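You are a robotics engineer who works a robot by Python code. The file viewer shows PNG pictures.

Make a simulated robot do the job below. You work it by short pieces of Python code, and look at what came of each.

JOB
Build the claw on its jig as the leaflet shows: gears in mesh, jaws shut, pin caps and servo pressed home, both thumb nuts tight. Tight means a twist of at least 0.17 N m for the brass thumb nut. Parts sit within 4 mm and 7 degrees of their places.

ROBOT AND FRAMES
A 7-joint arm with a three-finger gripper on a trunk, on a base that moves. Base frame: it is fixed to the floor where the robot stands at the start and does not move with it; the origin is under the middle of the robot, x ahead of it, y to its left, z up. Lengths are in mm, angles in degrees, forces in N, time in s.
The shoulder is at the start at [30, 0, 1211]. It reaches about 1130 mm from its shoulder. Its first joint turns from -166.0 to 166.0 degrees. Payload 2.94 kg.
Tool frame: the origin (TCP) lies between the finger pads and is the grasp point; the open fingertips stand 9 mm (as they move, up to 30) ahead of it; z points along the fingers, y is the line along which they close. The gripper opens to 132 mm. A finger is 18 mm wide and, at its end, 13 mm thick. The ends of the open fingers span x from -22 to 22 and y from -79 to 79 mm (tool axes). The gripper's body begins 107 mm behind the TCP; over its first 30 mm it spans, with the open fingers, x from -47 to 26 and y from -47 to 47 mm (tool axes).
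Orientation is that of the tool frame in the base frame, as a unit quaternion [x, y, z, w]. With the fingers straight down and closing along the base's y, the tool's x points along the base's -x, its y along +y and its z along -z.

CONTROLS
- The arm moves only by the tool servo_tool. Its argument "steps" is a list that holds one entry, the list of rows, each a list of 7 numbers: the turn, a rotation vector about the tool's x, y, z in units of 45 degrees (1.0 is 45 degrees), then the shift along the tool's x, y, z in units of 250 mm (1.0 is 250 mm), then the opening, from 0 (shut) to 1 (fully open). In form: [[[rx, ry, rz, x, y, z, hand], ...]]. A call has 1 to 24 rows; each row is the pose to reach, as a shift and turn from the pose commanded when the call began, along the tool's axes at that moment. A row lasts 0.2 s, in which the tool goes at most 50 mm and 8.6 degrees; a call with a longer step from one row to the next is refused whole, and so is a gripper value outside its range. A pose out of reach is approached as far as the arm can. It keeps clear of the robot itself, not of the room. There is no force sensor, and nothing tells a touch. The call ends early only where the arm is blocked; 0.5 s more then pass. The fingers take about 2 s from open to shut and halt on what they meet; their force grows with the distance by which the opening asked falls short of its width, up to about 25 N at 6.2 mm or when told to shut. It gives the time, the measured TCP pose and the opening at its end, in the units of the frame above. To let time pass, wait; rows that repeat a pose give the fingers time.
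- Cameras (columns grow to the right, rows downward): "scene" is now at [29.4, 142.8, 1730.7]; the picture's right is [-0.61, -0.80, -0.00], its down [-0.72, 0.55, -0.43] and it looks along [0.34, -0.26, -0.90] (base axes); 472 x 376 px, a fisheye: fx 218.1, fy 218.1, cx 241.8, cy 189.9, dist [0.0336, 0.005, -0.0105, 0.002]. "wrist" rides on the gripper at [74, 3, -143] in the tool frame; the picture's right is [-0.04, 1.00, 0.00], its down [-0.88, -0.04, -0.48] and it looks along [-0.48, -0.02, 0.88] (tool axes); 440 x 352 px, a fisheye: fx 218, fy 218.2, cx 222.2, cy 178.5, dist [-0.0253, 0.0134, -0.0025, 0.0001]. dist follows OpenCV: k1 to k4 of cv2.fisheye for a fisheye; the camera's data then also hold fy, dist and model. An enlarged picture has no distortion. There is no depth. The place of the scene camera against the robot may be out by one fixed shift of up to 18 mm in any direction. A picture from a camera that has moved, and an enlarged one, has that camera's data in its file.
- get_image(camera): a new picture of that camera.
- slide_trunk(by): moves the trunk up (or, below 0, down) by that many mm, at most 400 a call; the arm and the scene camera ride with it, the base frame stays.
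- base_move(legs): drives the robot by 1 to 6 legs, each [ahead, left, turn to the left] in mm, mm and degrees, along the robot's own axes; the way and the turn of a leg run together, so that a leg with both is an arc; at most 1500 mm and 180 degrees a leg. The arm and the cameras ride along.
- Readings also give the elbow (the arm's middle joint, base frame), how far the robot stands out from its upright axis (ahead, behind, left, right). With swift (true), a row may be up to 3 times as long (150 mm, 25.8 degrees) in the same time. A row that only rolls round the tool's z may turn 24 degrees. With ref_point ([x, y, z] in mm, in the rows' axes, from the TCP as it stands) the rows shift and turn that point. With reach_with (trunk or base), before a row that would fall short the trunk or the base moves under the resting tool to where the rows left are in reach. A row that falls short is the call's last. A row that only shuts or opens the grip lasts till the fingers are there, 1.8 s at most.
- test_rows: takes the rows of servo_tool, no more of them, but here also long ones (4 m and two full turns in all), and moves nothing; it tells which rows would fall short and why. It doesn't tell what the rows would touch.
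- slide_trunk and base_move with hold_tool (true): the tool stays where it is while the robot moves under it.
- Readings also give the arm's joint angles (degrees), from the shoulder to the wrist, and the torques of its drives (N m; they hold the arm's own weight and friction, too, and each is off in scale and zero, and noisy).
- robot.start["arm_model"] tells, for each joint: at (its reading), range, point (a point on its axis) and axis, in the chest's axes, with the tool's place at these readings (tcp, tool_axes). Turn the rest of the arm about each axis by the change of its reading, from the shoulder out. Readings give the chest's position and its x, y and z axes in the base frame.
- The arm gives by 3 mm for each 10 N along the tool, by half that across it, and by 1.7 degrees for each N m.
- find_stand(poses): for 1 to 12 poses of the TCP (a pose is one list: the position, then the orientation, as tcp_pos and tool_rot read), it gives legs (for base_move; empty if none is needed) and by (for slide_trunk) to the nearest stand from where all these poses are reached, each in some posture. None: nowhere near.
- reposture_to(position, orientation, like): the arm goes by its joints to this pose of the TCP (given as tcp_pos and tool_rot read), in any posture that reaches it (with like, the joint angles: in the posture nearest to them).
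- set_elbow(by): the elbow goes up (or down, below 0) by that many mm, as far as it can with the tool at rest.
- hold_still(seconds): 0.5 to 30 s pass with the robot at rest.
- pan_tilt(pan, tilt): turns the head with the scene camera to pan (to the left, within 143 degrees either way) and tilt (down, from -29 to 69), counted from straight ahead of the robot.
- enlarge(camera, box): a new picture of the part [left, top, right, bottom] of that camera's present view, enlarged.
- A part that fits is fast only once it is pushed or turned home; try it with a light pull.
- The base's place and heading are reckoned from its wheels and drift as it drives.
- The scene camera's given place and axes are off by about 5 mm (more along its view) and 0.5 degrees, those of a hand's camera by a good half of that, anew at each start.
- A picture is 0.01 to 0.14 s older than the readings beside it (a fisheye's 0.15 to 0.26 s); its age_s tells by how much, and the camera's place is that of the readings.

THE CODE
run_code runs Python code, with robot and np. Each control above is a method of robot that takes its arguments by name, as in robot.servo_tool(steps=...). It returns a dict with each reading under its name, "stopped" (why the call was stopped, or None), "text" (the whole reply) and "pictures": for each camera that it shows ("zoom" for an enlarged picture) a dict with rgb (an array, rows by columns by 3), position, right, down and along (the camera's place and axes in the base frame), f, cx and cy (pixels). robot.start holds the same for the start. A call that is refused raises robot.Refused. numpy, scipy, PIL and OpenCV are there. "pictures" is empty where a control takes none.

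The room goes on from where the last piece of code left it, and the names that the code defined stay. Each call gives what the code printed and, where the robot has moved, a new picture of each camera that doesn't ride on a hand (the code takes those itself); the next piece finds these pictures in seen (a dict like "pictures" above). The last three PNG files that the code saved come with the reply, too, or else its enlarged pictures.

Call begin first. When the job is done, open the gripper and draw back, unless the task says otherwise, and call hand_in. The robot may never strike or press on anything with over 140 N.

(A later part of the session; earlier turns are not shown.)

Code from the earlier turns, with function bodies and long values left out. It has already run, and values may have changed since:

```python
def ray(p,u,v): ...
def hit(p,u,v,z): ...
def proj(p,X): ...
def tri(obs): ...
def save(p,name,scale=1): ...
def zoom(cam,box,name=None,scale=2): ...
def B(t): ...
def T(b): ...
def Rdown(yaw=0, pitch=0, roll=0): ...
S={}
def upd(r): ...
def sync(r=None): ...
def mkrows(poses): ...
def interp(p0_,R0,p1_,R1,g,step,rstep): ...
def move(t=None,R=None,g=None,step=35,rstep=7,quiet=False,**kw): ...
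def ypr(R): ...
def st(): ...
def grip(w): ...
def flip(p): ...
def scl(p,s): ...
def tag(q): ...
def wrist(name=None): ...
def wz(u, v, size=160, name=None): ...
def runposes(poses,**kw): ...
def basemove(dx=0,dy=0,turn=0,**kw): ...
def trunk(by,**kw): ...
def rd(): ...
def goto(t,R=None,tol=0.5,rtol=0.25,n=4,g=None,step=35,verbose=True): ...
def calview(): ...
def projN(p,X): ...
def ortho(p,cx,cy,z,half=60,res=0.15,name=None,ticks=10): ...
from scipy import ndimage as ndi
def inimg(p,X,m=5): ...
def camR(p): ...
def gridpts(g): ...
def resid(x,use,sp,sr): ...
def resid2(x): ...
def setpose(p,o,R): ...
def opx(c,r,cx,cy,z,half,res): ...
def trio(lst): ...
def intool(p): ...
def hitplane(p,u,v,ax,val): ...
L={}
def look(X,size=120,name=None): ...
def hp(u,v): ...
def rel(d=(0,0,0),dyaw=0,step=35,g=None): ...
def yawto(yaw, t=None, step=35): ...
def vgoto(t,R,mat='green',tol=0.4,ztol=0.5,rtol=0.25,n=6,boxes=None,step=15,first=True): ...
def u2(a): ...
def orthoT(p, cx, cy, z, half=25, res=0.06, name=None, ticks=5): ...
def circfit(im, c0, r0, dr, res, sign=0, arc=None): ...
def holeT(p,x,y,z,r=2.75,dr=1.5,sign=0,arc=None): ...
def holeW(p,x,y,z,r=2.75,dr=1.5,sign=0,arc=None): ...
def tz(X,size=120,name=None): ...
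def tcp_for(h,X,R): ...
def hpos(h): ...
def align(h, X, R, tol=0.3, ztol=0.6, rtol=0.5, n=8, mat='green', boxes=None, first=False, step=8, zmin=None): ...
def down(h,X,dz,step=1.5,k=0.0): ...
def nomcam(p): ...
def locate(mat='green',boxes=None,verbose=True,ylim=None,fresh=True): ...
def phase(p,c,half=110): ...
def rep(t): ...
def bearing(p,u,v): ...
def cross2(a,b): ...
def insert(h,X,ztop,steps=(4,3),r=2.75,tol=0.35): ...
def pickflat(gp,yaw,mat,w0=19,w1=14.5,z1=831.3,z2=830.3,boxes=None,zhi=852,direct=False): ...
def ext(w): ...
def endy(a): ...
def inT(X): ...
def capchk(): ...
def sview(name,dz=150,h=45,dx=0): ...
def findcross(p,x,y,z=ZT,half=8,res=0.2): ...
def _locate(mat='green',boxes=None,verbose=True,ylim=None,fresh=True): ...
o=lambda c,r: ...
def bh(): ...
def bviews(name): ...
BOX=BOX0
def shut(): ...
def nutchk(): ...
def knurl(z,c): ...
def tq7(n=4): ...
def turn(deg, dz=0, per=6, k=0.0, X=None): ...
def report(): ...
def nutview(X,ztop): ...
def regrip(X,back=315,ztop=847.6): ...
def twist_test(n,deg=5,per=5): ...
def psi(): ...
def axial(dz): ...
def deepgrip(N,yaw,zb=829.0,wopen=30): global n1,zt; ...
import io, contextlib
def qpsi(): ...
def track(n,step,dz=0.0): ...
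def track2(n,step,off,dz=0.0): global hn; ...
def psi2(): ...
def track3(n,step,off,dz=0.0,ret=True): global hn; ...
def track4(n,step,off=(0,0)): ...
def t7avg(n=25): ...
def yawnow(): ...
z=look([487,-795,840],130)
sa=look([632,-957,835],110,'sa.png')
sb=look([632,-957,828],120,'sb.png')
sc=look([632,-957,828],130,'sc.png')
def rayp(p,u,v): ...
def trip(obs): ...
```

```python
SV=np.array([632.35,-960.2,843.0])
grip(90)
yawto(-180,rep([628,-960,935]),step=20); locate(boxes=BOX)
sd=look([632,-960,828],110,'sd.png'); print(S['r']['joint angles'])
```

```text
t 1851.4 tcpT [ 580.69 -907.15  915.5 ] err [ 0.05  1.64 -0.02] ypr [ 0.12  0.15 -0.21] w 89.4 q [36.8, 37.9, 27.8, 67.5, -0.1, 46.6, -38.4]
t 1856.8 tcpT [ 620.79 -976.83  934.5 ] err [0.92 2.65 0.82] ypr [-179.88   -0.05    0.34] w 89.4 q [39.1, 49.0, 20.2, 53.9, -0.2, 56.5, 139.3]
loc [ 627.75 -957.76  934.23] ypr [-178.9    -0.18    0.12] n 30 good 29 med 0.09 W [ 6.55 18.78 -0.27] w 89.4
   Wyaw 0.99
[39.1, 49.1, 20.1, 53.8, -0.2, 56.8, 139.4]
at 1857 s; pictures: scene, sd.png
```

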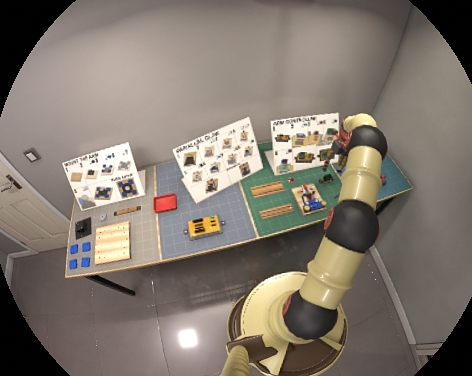

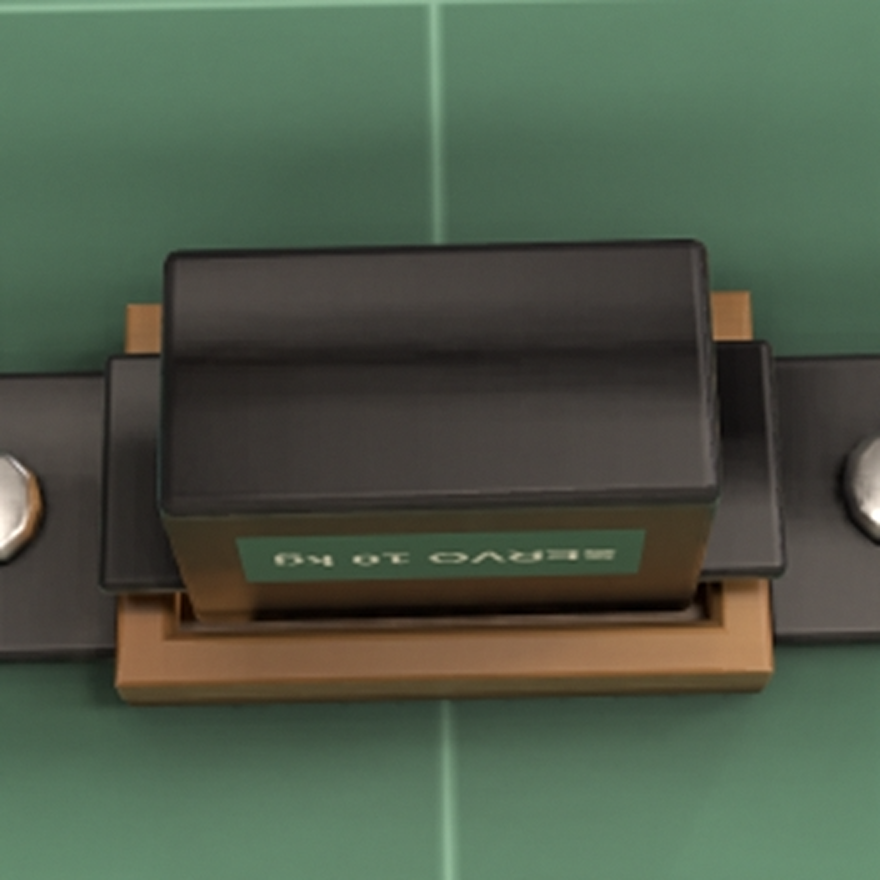

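```python
print(trip([(sa,217,273),(sb,235,243),(sd,722,497)]),trip([(sa,774,514),(sb,746,433),(sd,165,254)]))
grip(56)
yawto(0,rep([SV[0],SV[1],900]),step=20)
vgoto([SV[0],SV[1],882],Rdown(0),tol=0.8,ztol=1.5,rtol=0.35,n=4)
wrist('w.png')
```

```text
(array([ 641.78, -940.26,  843.1 ]), [0.06, 0.12, 0.1]) (array([ 622.97, -980.31,  842.93]), [0.06, 0.21, 0.17])
t 1858.2 tcpT [ 621.3  -976.57  934.5 ] err [1.42 2.91 0.82] ypr [-179.88   -0.24    0.08] w 55.6 q [39.1, 49.2, 20.0, 53.6, -0.2, 56.9, 139.4]
t 1863.5 tcpT [ 626.57 -978.14  900.8 ] err [0.77 0.84 0.53] ypr [0.23 0.11 0.02] w 55.6 q [38.8, 52.3, 20.0, 52.1, -0.2, 55.2, -40.5]
   e [-0.88 -1.56 -2.01] 0.24
   e [ 0.09  0.47 -0.22] 0.46
   e [-0.19 -0.04 -0.48] 0.24
at [ 632.16 -960.24  881.52] ypr [ 0.14 -0.18 -0.06] w 55.6 t 1868.2
at 1868 s; pictures: scene, w.png
```

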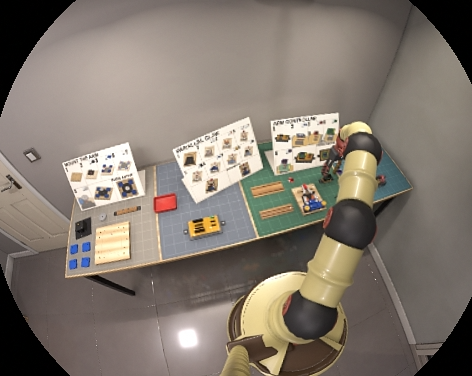

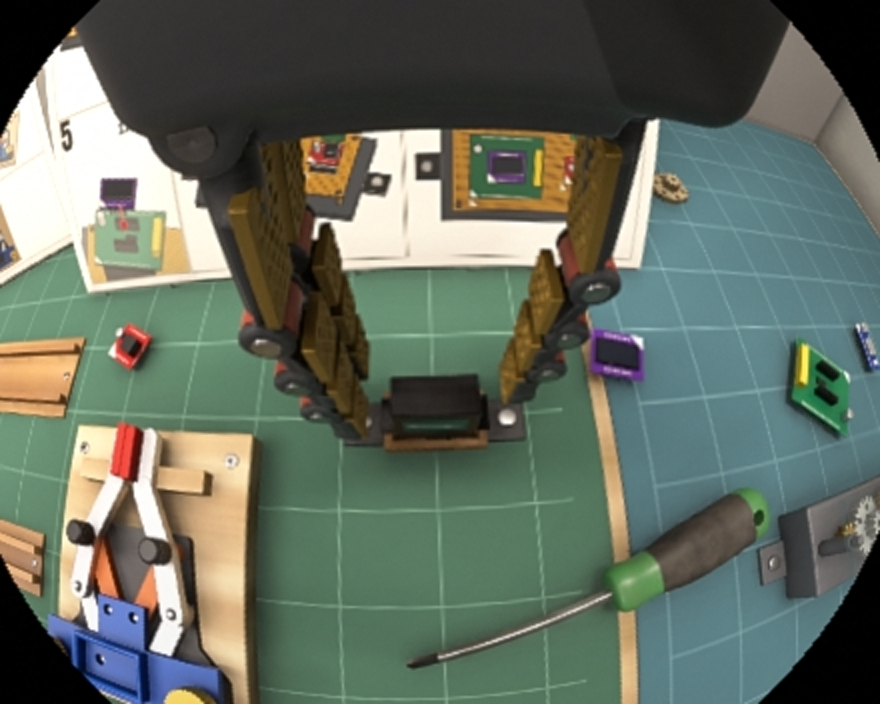

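```python
vgoto([SV[0],SV[1],854.5],Rdown(0),tol=0.5,ztol=0.8,rtol=0.35,n=6,first=False,step=6)
grip(45); grip(0); rd(); locate()
S['pick']=(L['pos'].copy(),L['rot'])
print('top centre in tool',inT(SV))
z=tz([0,0,28],150,'z.png'); zs0=z
```

```text
e [0.42 1.29 0.05] 0.41
   e [ 0.43 -0.57  0.72] 0.16
   e [-0.13 -0.21 -0.47] 0.16
at [ 632.22 -960.41  854.03] ypr [ 0.14 -0.06  0.04] w 55.6 t 1872.2
t 1873.2 tcpT [ 623.33 -979.11  855.1 ] err [-0.13  2.11  0.56] ypr [-0.92  0.02 -0.11] w 45.1 q [39.2, 56.0, 20.8, 50.7, 0.1, 52.2, -39.9]
t 1875.2 tcpT [ 623.61 -979.2   854.6 ] err [0.15 2.02 0.06] ypr [-0.92 -0.26  0.19] w 40.3 q [39.2, 55.9, 20.9, 50.8, 0.4, 52.0, -40.1]
loc [ 632.4  -959.55  854.39] ypr [ 0.14 -0.24  0.2 ] n 19 good 18 med 0.10 W [ 8.67 19.58 -0.11] w 40.3
   Wyaw 0.99
top centre in tool [ 0.1  -0.69 11.38]
at 1876 s; pictures: scene, z.png
```

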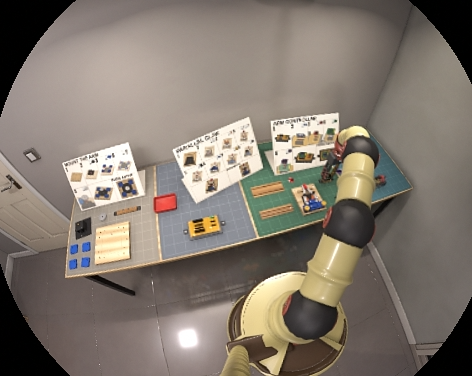

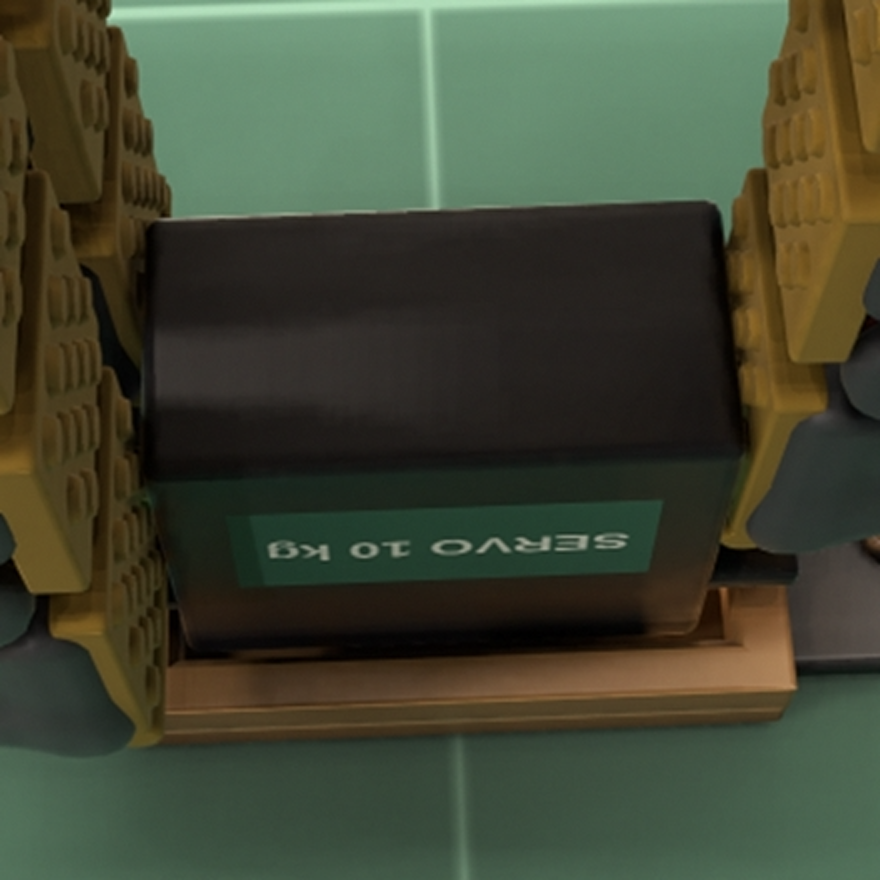

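```python
rel([0,0,6],step=2); locate(); z=tz([0,0,28],150,'z1.png')
rel([0,0,14],step=4); rel([0,0,55],step=15); locate()
zs1=tz([0,0,28],150,'z.png')
hz=look([632,-960,808],100,'h.png')
```

```text
loc [ 632.66 -959.78  861.28] ypr [ 0.14 -0.22  0.2 ] n 19 good 18 med 0.09 W [ 8.35 21.21  0.58] w 40.3
   Wyaw 0.96
loc [ 632.11 -959.63  930.9 ] ypr [ 0.11 -0.33  0.18] n 24 good 24 med 0.12 W [ 7.45 20.22 -0.4 ] w 40.3
   Wyaw 0.94
at 1881 s; pictures: scene, z1.png, z.png, h.png
```

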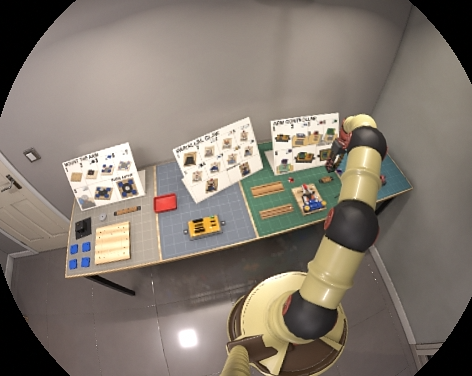

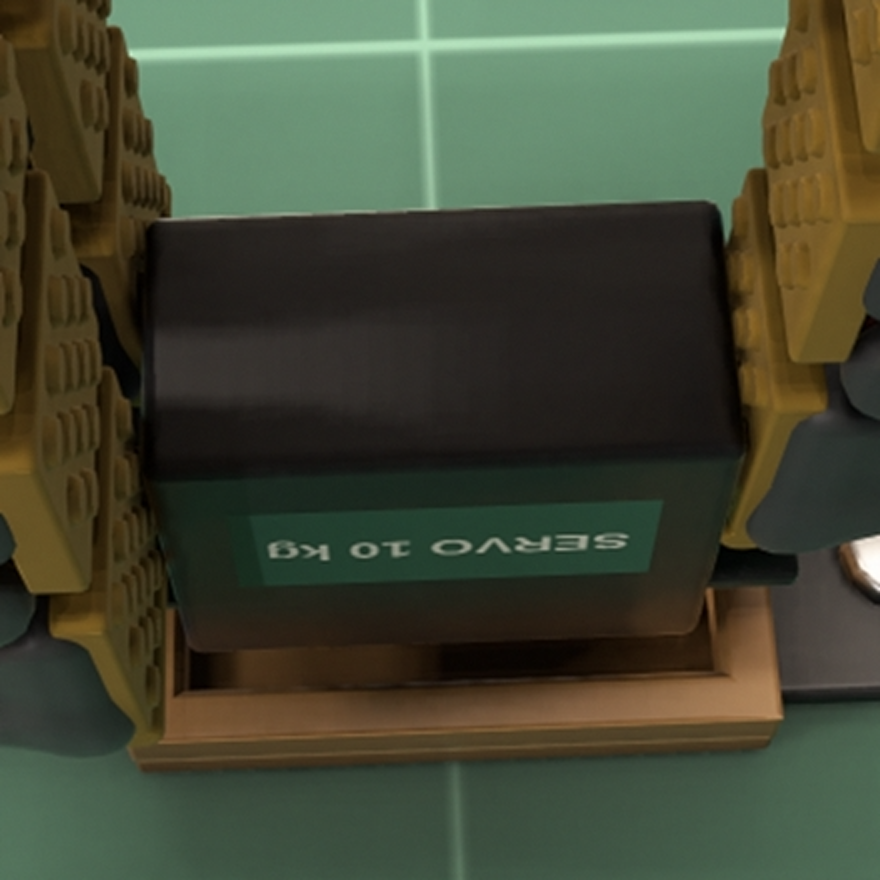

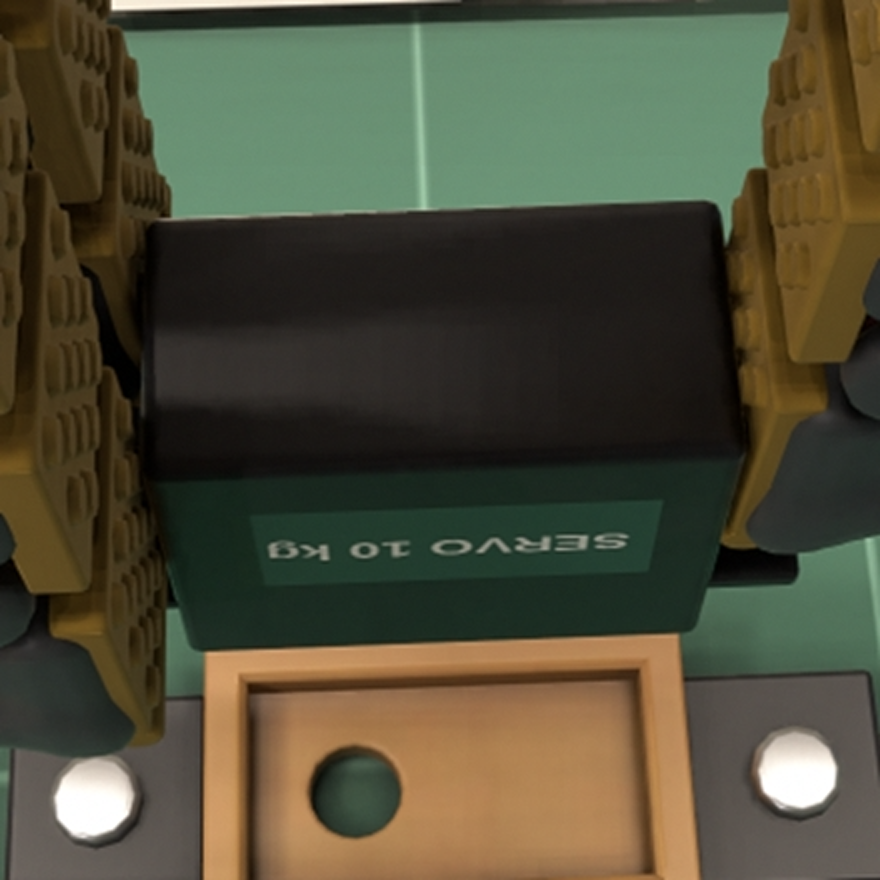

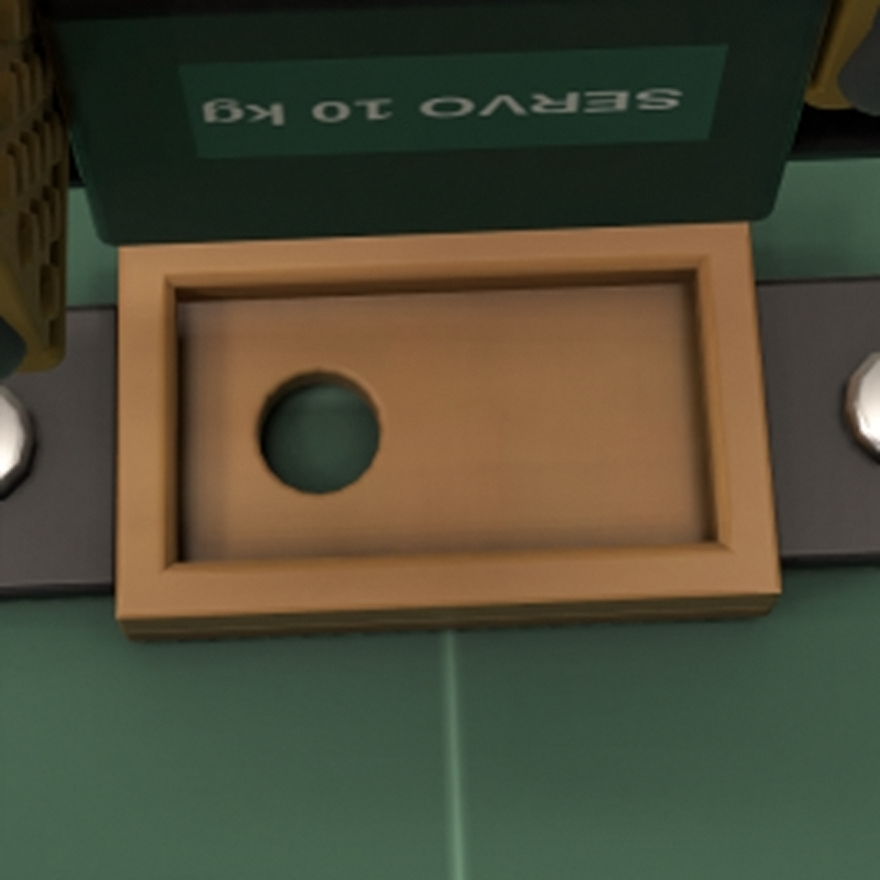

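```python
pT=intool(zs1)
def onplane(p,u,v,ax,val):
    o,d=rayp(p,u,v); return o+d*(val-o[ax])/d[ax]
tc_=[onplane(pT,u,v,2,11.5) for u,v in [(146,220),(720,201),(146,476),(746,452)]]
for c in tc_: print(c)
xf=(tc_[0][0]+tc_[1][0])/2+19.7
for u,v in [(190,652),(697,631)]: print('bottom',onplane(pT,u,v,0,xf))
hz0=(hz,320,432)
move(rep([590,-940,935]),step=20); locate()
hz2=look([632,-950,806],60,'h.png')
for zf in (804,805,806,807):
    with contextlib.redirect_stdout(io.StringIO()):
        a=holeW(hz,632.3,-950.2,zf,r=5,dr=1.5)
    print(zf,a)
move(rep([487.3,-795.1,935]),step=25); locate(); wrist('w.png')
zp2=look([487,-795,840],110); ortho(zp2,487.3,-795.3,840.5,28,0.07,'o2.png',ticks=5)
```

```text
[-10.02  20.28  11.5 ]
[-10.04 -19.86  11.5 ]
[ 9.15 19.95 11.5 ]
[  8.93 -19.84  11.5 ]
bottom [ 9.67 20.09 46.84]
bottom [  9.67 -19.8   46.24]
t 1881.7 tcpT [ 582.62 -959.27  937.  ] err [0.07 0.95 1.6 ] ypr [-0.92 -0.26  0.19] w 40.3 q [40.2, 41.7, 24.1, 62.3, 0.4, 51.5, -41.0]
loc [ 590.38 -940.98  936.63] ypr [ 0.1  -0.23  0.25] n 18 good 17 med 0.09 W [ 7.53 18.57 -0.47] w 40.3
   Wyaw 0.99
804 [ 633.15 -950.02  804.  ]
805 [ 632.88 -950.05  805.  ]
806 [ 632.6  -950.08  806.  ]
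807 [ 632.33 -950.1   807.  ]
t 1884.4 tcpT [ 481.76 -813.87  934.2 ] err [ 1.99 -0.2  -1.27] ypr [-0.92 -0.15  0.21] w 40.3 q [35.9, 18.5, 36.2, 89.7, 0.6, 35.3, -36.9]
loc [ 486.3  -795.86  935.64] ypr [ 0.1  -0.29  0.15] n 24 good 24 med 0.07 W [ 5.97 17.55  1.74] w 40.3
   Wyaw 0.94
at 1885 s; pictures: scene, h.png, w.png, o2.png
```

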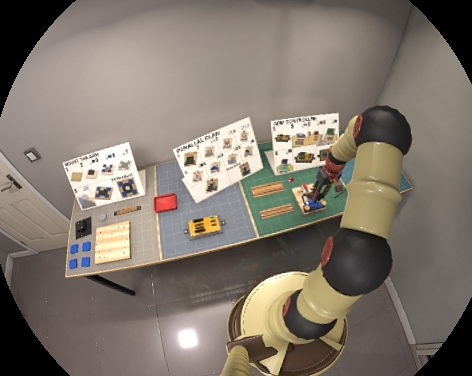

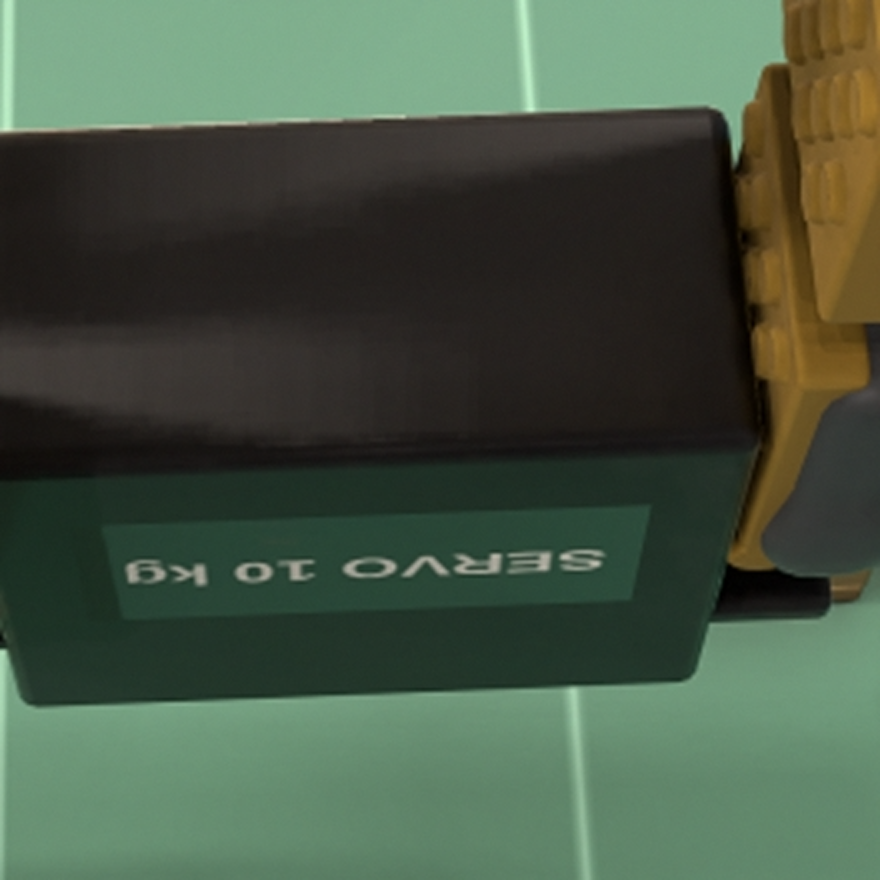

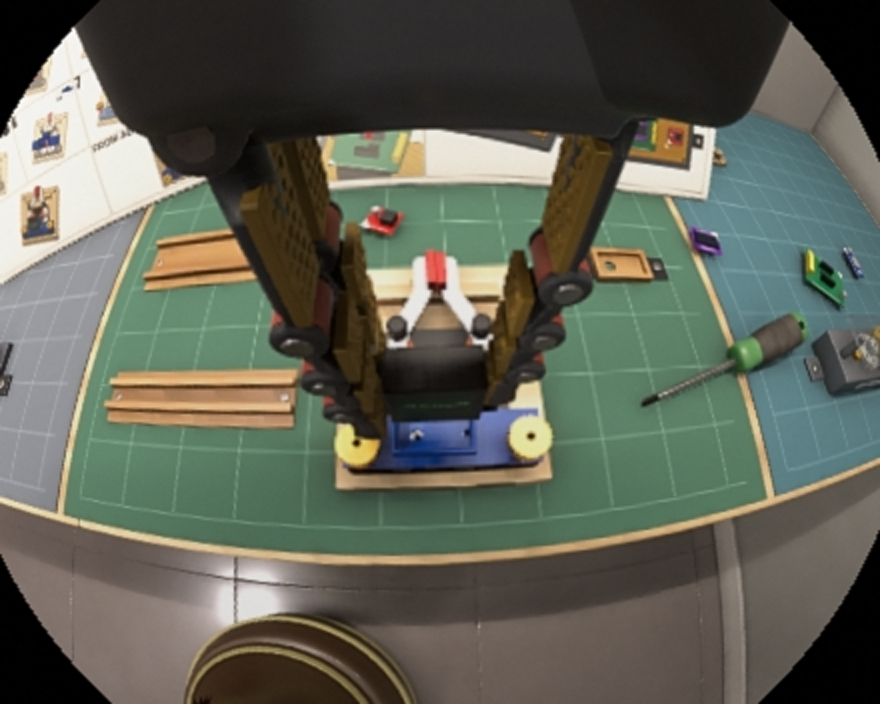

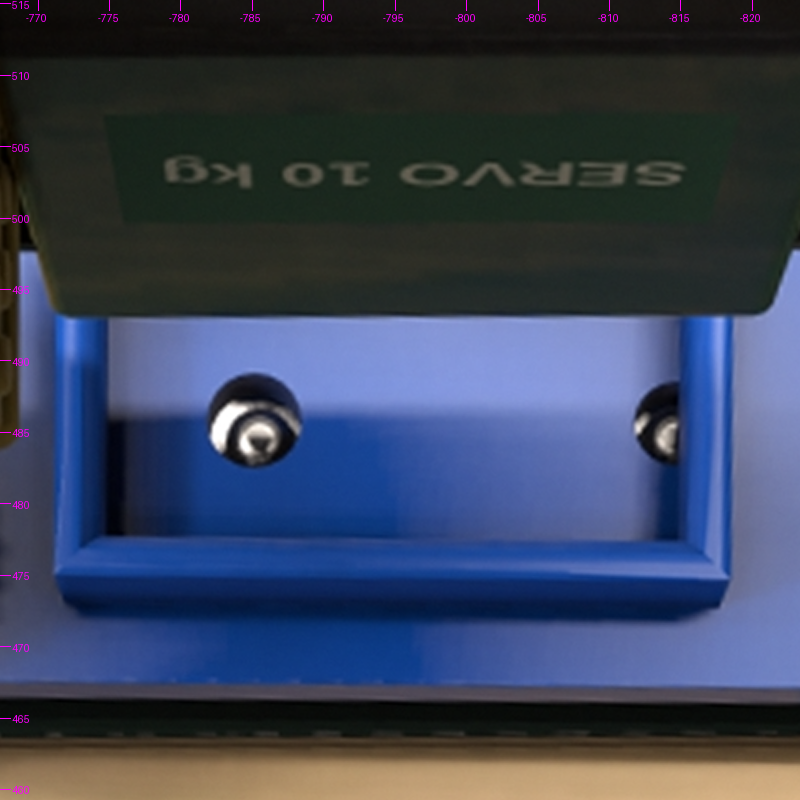

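```python
hs=np.array([-0.05,0.15,47.4]); PK=np.array([487.9,-794.85]); Rs=Rdown(-0.5)
align(hs,[*PK,856],Rs,tol=0.7,ztol=1.2,rtol=0.3,n=5,step=10)
align(hs,[*PK,843],Rs,tol=0.35,ztol=0.7,rtol=0.35,n=8,step=5)
z=tz([5,0,40],130,'z.png'); z=setpose(z,L['o'],L['R']); ortho(z,487.9,-794.85,840.5,28,0.07,'o2.png',ticks=5)
```

```text
e [-0.81 -0.32  0.48] 0.45
   e [-0.23 -0.04  0.25] 0.21
point at [ 487.67 -794.89  856.25] tcp [ 487.76 -794.96  903.65] ypr [-0.41  0.16 -0.1 ] w 40.3 t 1887.5
   e [-0.85  0.35 -0.12] 0.21
   e [-0.47  0.64 -0.17] 0.22
   e [ 0.46 -0.34 -0.22] 0.21
   e [-0.16  0.21  0.74] 0.21
   e [-0.06 -0.16 -0.25] 0.21
point at [ 487.84 -795.01  842.75] tcp [ 487.92 -795.08  890.15] ypr [-0.42  0.16 -0.11] w 40.3 t 1893.1
at 1893 s; pictures: scene, z.png, o2.png
```

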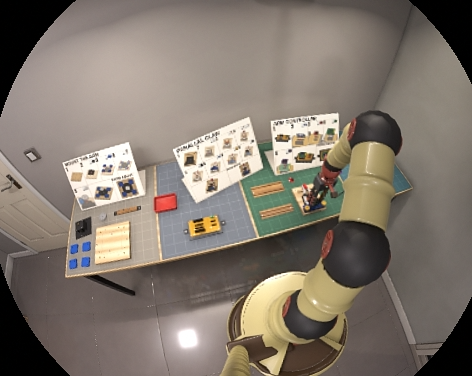

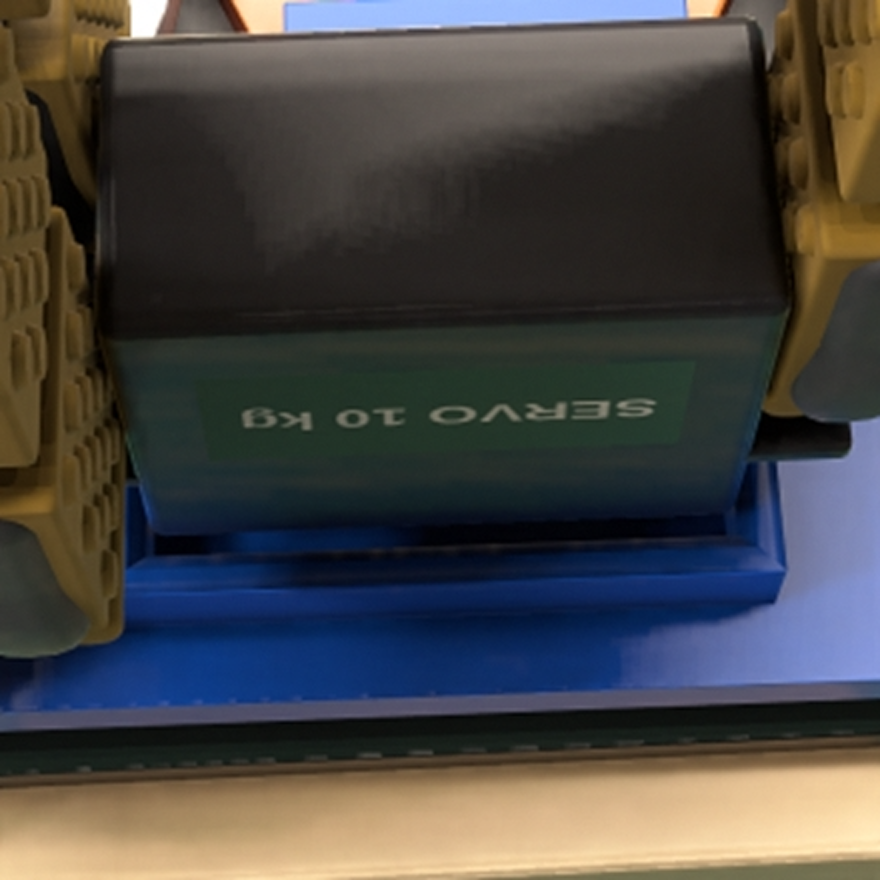

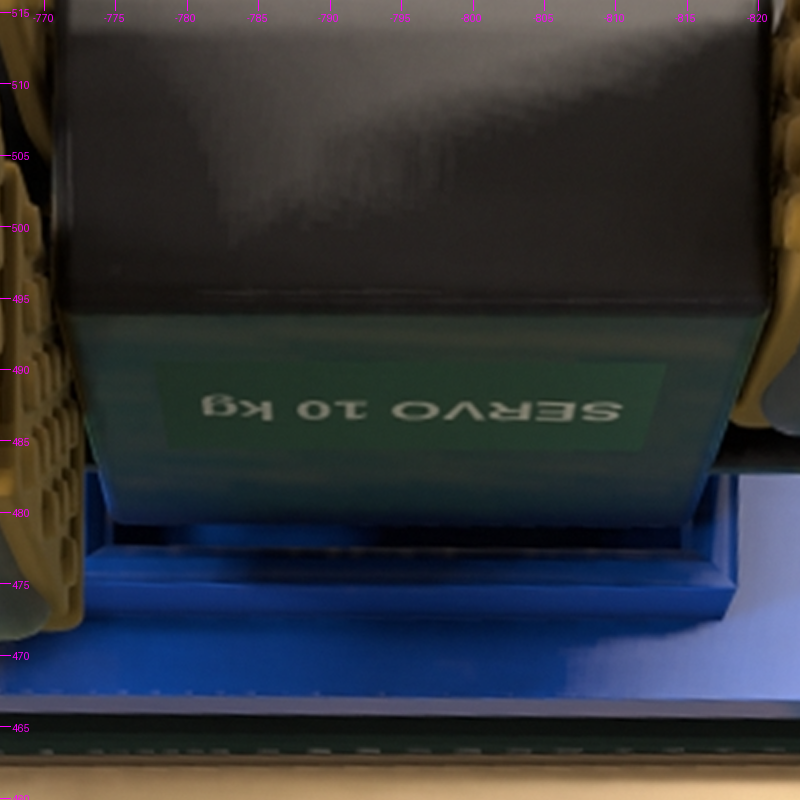

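```python
PK=np.array([487.9,-794.5])
align(hs,[*PK,842],Rs,tol=0.4,ztol=0.8,rtol=0.4,n=5,step=5)
for i in range(7):
    down(hs,PK,1.5,k=0.4)
    if T(S['pos'])[2]-T(S['cpos'])[2]>3 or hpos(hs)[2]<833.8: break
z=tz([5,0,40],130,'z.png')
```

```text
e [ 0.33 -0.17 -0.37] 0.21
point at [ 488.23 -794.67  841.63] tcp [ 488.31 -794.72  889.03] ypr [-0.42  0.16 -0.11] w 40.3 t 1894.2
down: hole [ 488.31 -794.52  841.01] off [ 0.41 -0.02] lag 0.74 ypr [-0.41  0.19 -0.12] tq [-35.66, -18.16, -8.96] w 40.3
down: hole [ 487.92 -794.59  839.33] off [ 0.02 -0.09] lag 1.54 ypr [-0.42  0.15 -0.15] tq [-36.47, -17.93, -8.25] w 40.3
down: hole [ 488.11 -794.6   838.47] off [ 0.21 -0.1 ] lag 2.24 ypr [-0.46  0.16  0.23] tq [-35.65, -18.82, -8.65] w 40.3
down: hole [ 488.11 -794.59  836.87] off [ 0.21 -0.09] lag 1.54 ypr [-0.46  0.19  0.25] tq [-35.32, -19.05, -9.25] w 40.3
down: hole [ 487.92 -794.56  835.33] off [ 0.02 -0.06] lag 1.34 ypr [-0.45  0.02  0.2 ] tq [-36.17, -17.61, -7.51] w 40.3
down: hole [ 487.73 -794.57  834.37] off [-0.17 -0.07] lag 1.94 ypr [-0.42  0.14  0.23] tq [-34.75, -17.9, -9.59] w 40.3
down: hole [ 487.65 -794.95  834.29] off [-0.25 -0.45] lag 3.44 ypr [-0.41 -0.16  0.11] tq [-32.4, -15.77, -8.55] w 40.3
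at 1902 s; pictures: scene, z.png
```

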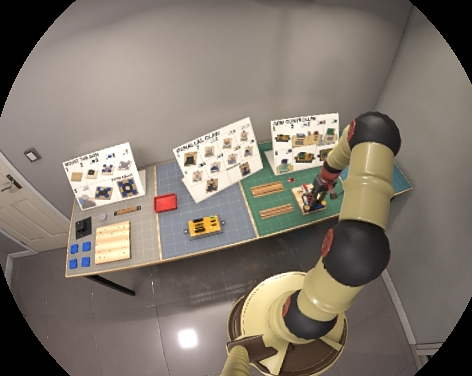

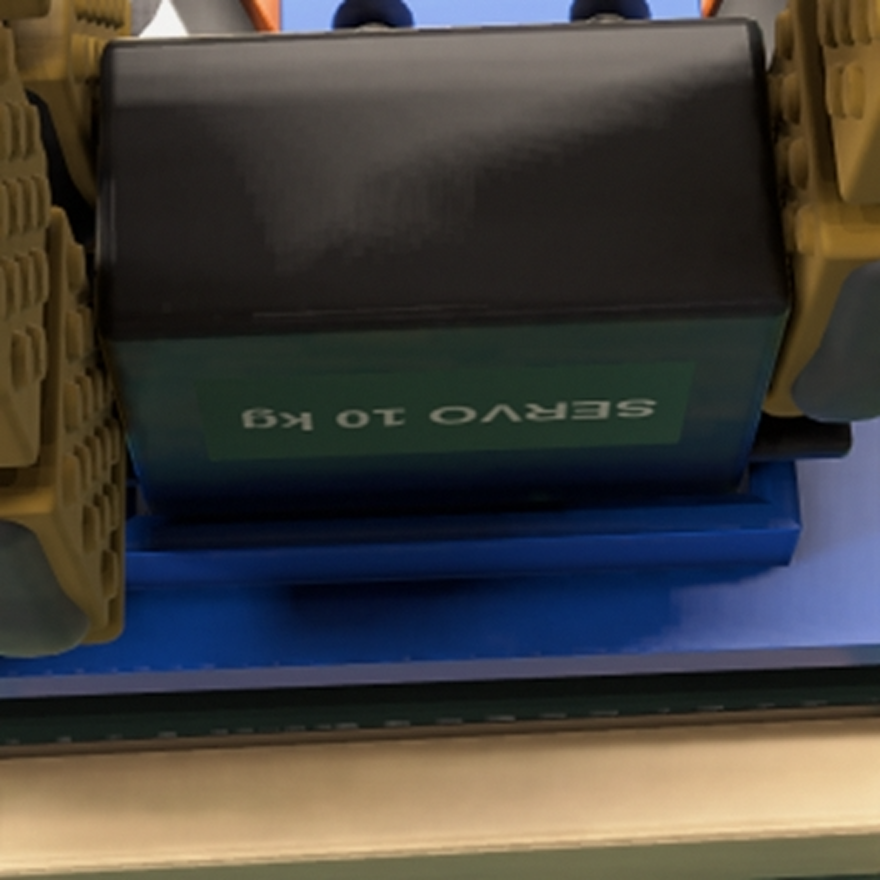

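```python
def servo_in_hand():
    z=tz([0,0,28],150); p=intool(z); im=orthoT(z,-10,0,11.5,4,0.05).astype(float).mean(2)
    pr=im[:,40:120].mean(1); g=np.abs(np.gradient(ndi.gaussian_filter1d(pr,1.5))); k=np.argmax(g)
    return -10+(k-(len(pr)-1)/2)*0.05
print('rear edge x',servo_in_hand())
for i in range(5):
    down(hs,PK,1.3,k=0.0); print('   rear edge x %.2f'%servo_in_hand())
z=tz([5,0,40],130,'z.png')
```

```text
rear edge x -10.025
down: hole [ 487.65 -794.94  834.29] off [-0.25 -0.44] lag 4.74 ypr [-0.41 -0.15  0.08] tq [-31.14, -16.01, -7.31] w 40.3
   rear edge x -10.03
down: hole [ 487.65 -794.95  834.29] off [-0.25 -0.45] lag 5.94 ypr [-0.41 -0.15  0.13] tq [-29.67, -15.84, -6.88] w 40.3
   rear edge x -10.03
down: hole [ 487.65 -794.96  834.28] off [-0.25 -0.46] lag 7.24 ypr [-0.41 -0.13  0.15] tq [-27.16, -14.16, -7.47] w 40.3
   rear edge x -9.97
down: hole [ 487.64 -794.96  834.28] off [-0.26 -0.46] lag 8.54 ypr [-0.41 -0.1   0.16] tq [-26.5, -13.64, -7.04] w 40.3
   rear edge x -9.97
down: hole [ 487.6  -794.92  834.23] off [-0.3  -0.42] lag 9.84 ypr [-0.4   0.08  0.21] tq [-25.51, -13.71, -9.4] w 40.3
   rear edge x -9.97
at 1907 s; pictures: scene, z.png
```

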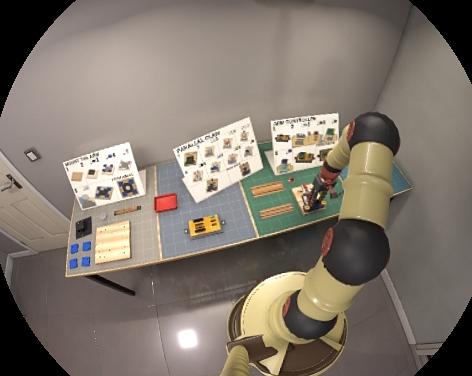

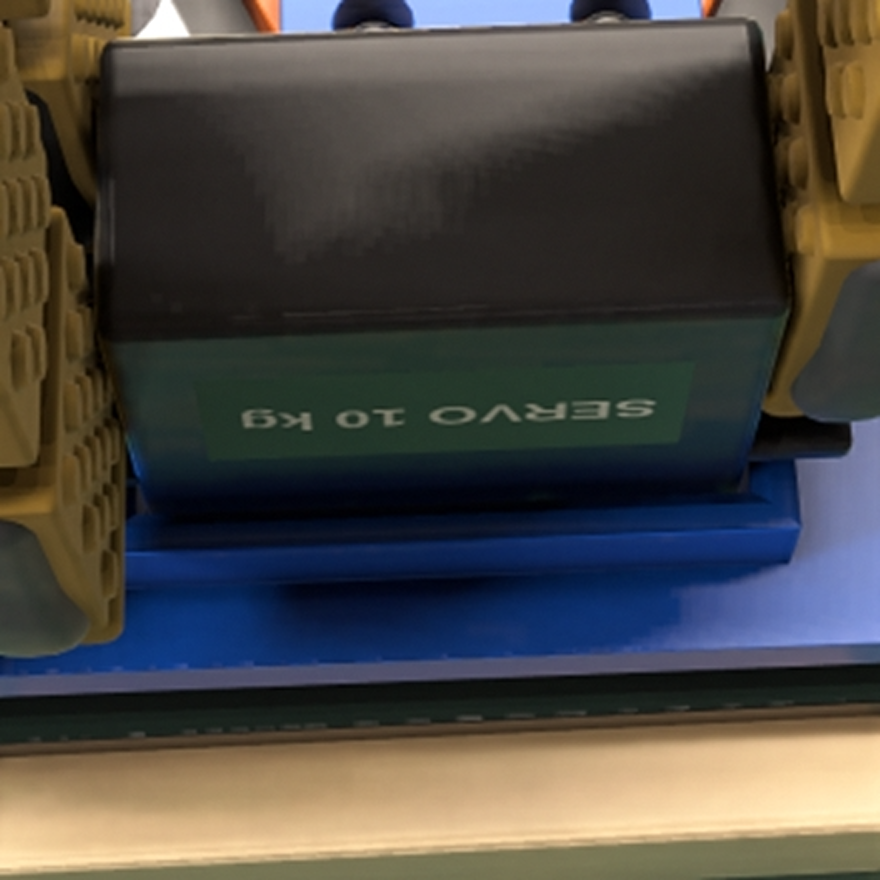

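```python
rd(); rd()
rel([0,0,8],step=2); locate(verbose=False); print(hpos(hs),'lag %.2f'%(T(S['pos'])[2]-T(S['cpos'])[2]),S['r']['joint torques'][1:4])
for i in range(3):
    down(hs,PK,-1.2,k=0.0); print('   rear edge x %.2f'%servo_in_hand())
    if hpos(hs)[2]>835.0: break
z=tz([5,0,40],130,'z.png')
```

```text
[ 487.58 -794.9   834.23] lag 1.84 [-34.88, -18.02, -8.37]
down: hole [ 487.59 -794.91  834.23] off [-0.31 -0.41] lag 0.64 ypr [-0.41  0.12  0.18] tq [-37.24, -19.46, -9.98] w 40.3
   rear edge x -9.97
down: hole [ 487.58 -794.9   834.24] off [-0.32 -0.4 ] lag -0.56 ypr [-0.41  0.12  0.16] tq [-38.6, -19.89, -10.02] w 40.3
   rear edge x -9.97
down: hole [ 487.57 -794.89  834.25] off [-0.33 -0.39] lag -1.76 ypr [-0.42  0.03  0.12] tq [-41.46, -20.56, -9.14] w 40.3
   rear edge x -9.97
at 1912 s; pictures: scene, z.png
```

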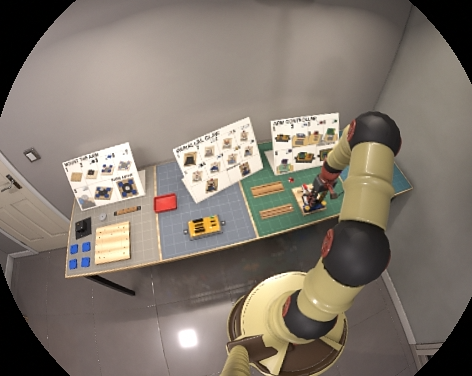

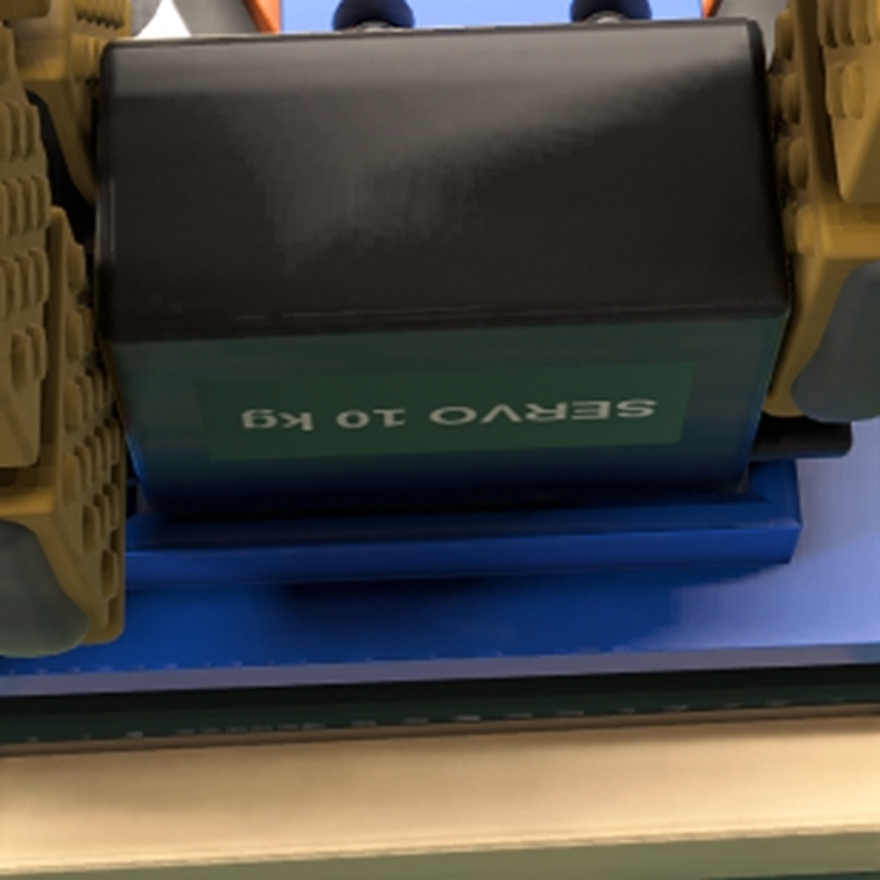

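```python
rel([0,0,-3.0],step=2); rd(); grip(54); rel([0,0,32],step=8); locate()
zb4=look([488,-795,860],130,'z.png')
def topedge(z):
    # rear top edge and right/left edges on the plane z=870.2
    im=ortho(z,497.8,-795,870.2,4,0.05).astype(float).mean(2); pr=im[:,30:130].mean(1); g=np.abs(np.gradient(ndi.gaussian_filter1d(pr,1.5))); k=np.argmax(g)
    return 497.8-(k-(len(pr)-1)/2)*0.05
print('rear edge',topedge(zb4),L['pos'])
ortho(zb4,487.8,-794.9,870.2,28,0.07,'o2.png',ticks=5)
grip(0); print([ (w,ext(w)) for w in (0,5,12,25)])
```

```text
t 1913.7 tcpT [ 481.48 -811.78  881.2 ] err [-1.02  0.92  0.74] ypr [-1.62  0.07  0.36] w 53.5 q [35.6, 23.4, 38.1, 87.5, 0.4, 31.0, -36.0]
loc [ 488.99 -794.47  914.69] ypr [-0.43  0.13  0.32] n 24 good 24 med 0.07 W [ 5.03 16.43 -0.21] w 53.5
   Wyaw 1.17
rear edge 497.325 [ 488.99 -794.47  914.69]
t 1916.7 tcpT [ 483.03 -811.86  915.  ] err [0.53 0.84 2.54] ypr [-1.5  -0.16  0.32] w 0.3 q [35.7, 20.3, 36.9, 88.9, 0.8, 33.6, -36.4]
[(0, np.float64(26.115052677161593)), (5, np.float64(27.00852717493077)), (12, np.float64(28.051123336899686)), (25, np.float64(29.38132229899729))]
at 1917 s; pictures: scene, z.png, o2.png
```

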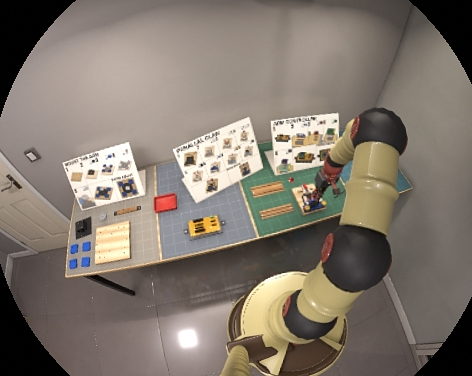

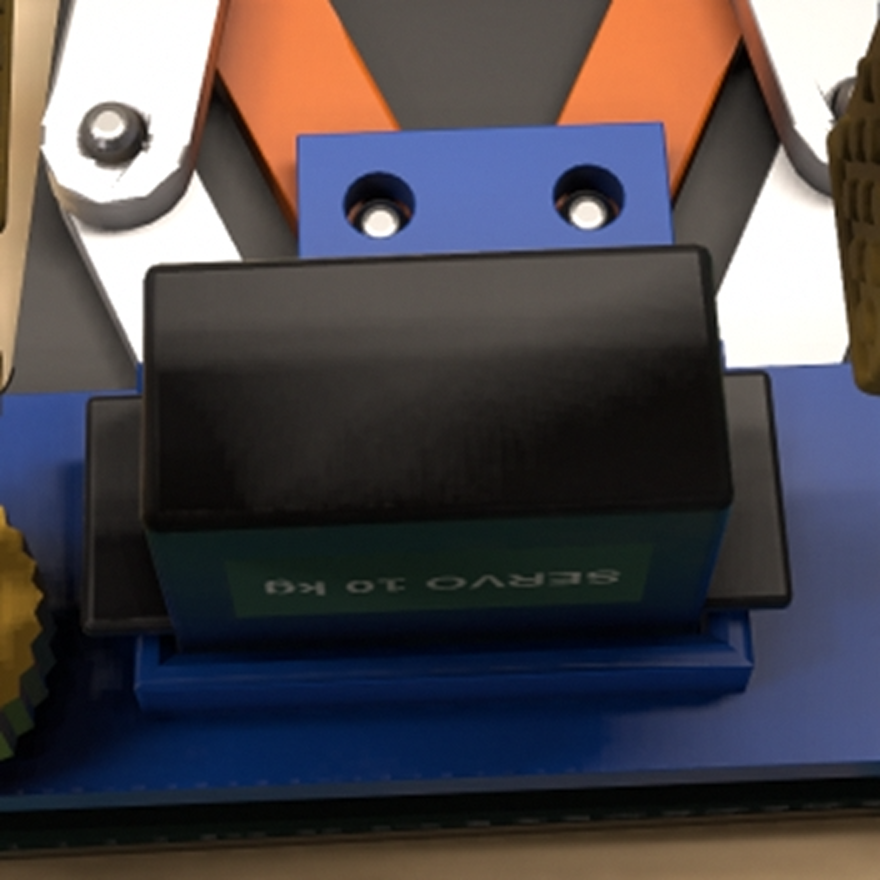

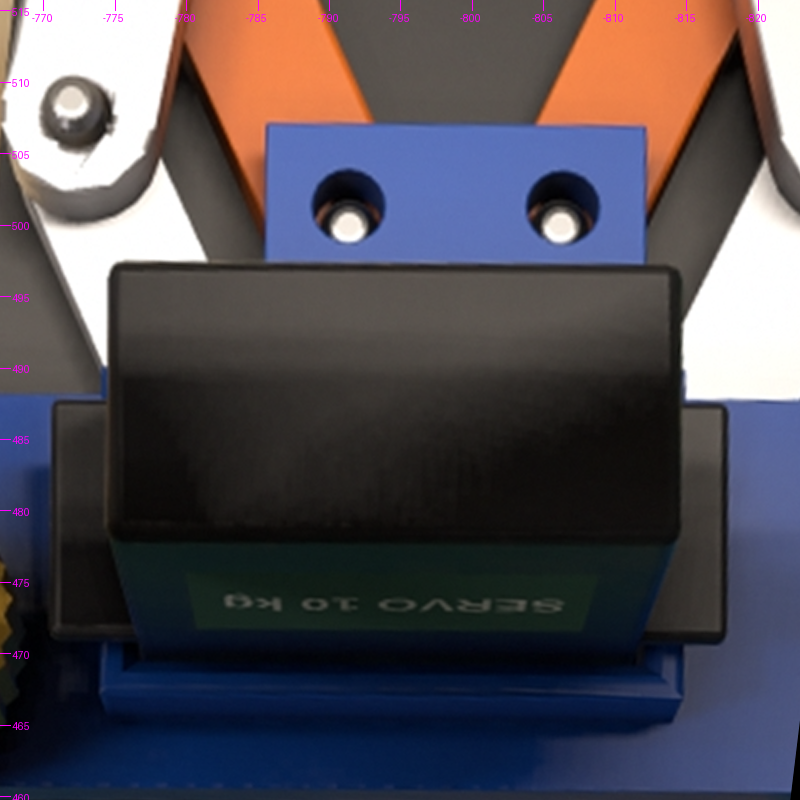

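```python
vgoto([487.7,-794.8,901],Rdown(0),tol=0.9,ztol=1.0,rtol=0.6,n=4,step=5)
h0=np.zeros(3); C=np.array([487.7,-794.8]); lag0=T(S['pos'])[2]-T(S['cpos'])[2]
for i in range(10):
    down(h0,C,2.2,k=0.0)
    if T(S['pos'])[2]-T(S['cpos'])[2]-lag0>13.5: break
z=tz([5,0,40],150,'z.png'); rd()
rel([0,0,18],step=4); rel([0,0,15],step=8); grip(54); locate()
zaf=look([488,-795,860],130,'z1.png'); print('rear edge',topedge(zaf),L['pos'])
```

```text
e [-0.33  0.26 -1.14] 0.12
   e [-0.35  0.31 -1.05] 0.12
   e [-0.07  0.63  0.09] 0.12
at [ 487.63 -794.17  901.09] ypr [ 0.07 -0.02 -0.1 ] w 0.3 t 1920.7
down: hole [ 487.63 -794.82  899.24] off [-0.07 -0.02] lag 1.20 ypr [ 0.07 -0.02 -0.1 ] tq [-35.09, -18.37, -10.54] w 0.3
down: hole [ 487.03 -794.69  897.09] off [-0.67  0.11] lag 1.50 ypr [ 0.06 -0.02 -0.11] tq [-35.77, -18.66, -9.04] w 0.3
down: hole [ 487.4  -794.93  897.06] off [-0.3  -0.13] lag 3.70 ypr [ 0.08 -0.01 -0.04] tq [-31.62, -17.91, -8.95] w 0.3
down: hole [ 487.41 -795.02  897.01] off [-0.29 -0.22] lag 5.90 ypr [0.08 0.01 0.06] tq [-29.27, -15.23, -9.54] w 0.3
down: hole [ 487.44 -795.02  897.01] off [-0.26 -0.22] lag 8.10 ypr [0.08 0.04 0.07] tq [-28.36, -14.8, -9.14] w 0.3
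down: hole [ 487.47 -795.    897.  ] off [-0.23 -0.2 ] lag 10.30 ypr [0.09 0.06 0.03] tq [-24.11, -13.56, -7.74] w 0.3
down: hole [ 487.5  -795.    896.98] off [-0.2 -0.2] lag 12.40 ypr [0.08 0.08 0.03] tq [-21.37, -12.0, -7.56] w 0.3
down: hole [ 487.52 -795.    896.97] off [-0.18 -0.2 ] lag 14.60 ypr [0.08 0.09 0.02] tq [-18.43, -10.66, -7.03] w 0.3
t 1933.8 tcpT [ 484.02 -812.38  917.5 ] err [1.55 0.75 1.9 ] ypr [-1.16  0.23  0.03] w 53.6 q [35.5, 20.2, 36.8, 88.8, 0.0, 34.1, -36.1]
loc [ 488.17 -795.37  917.34] ypr [0.09 0.2  0.08] n 23 good 23 med 0.08 W [ 4.25 16.97 -0.06] w 53.6
   Wyaw 1.20
rear edge 497.625 [ 488.17 -795.37  917.34]
at 1934 s; pictures: scene, z.png, z1.png
```

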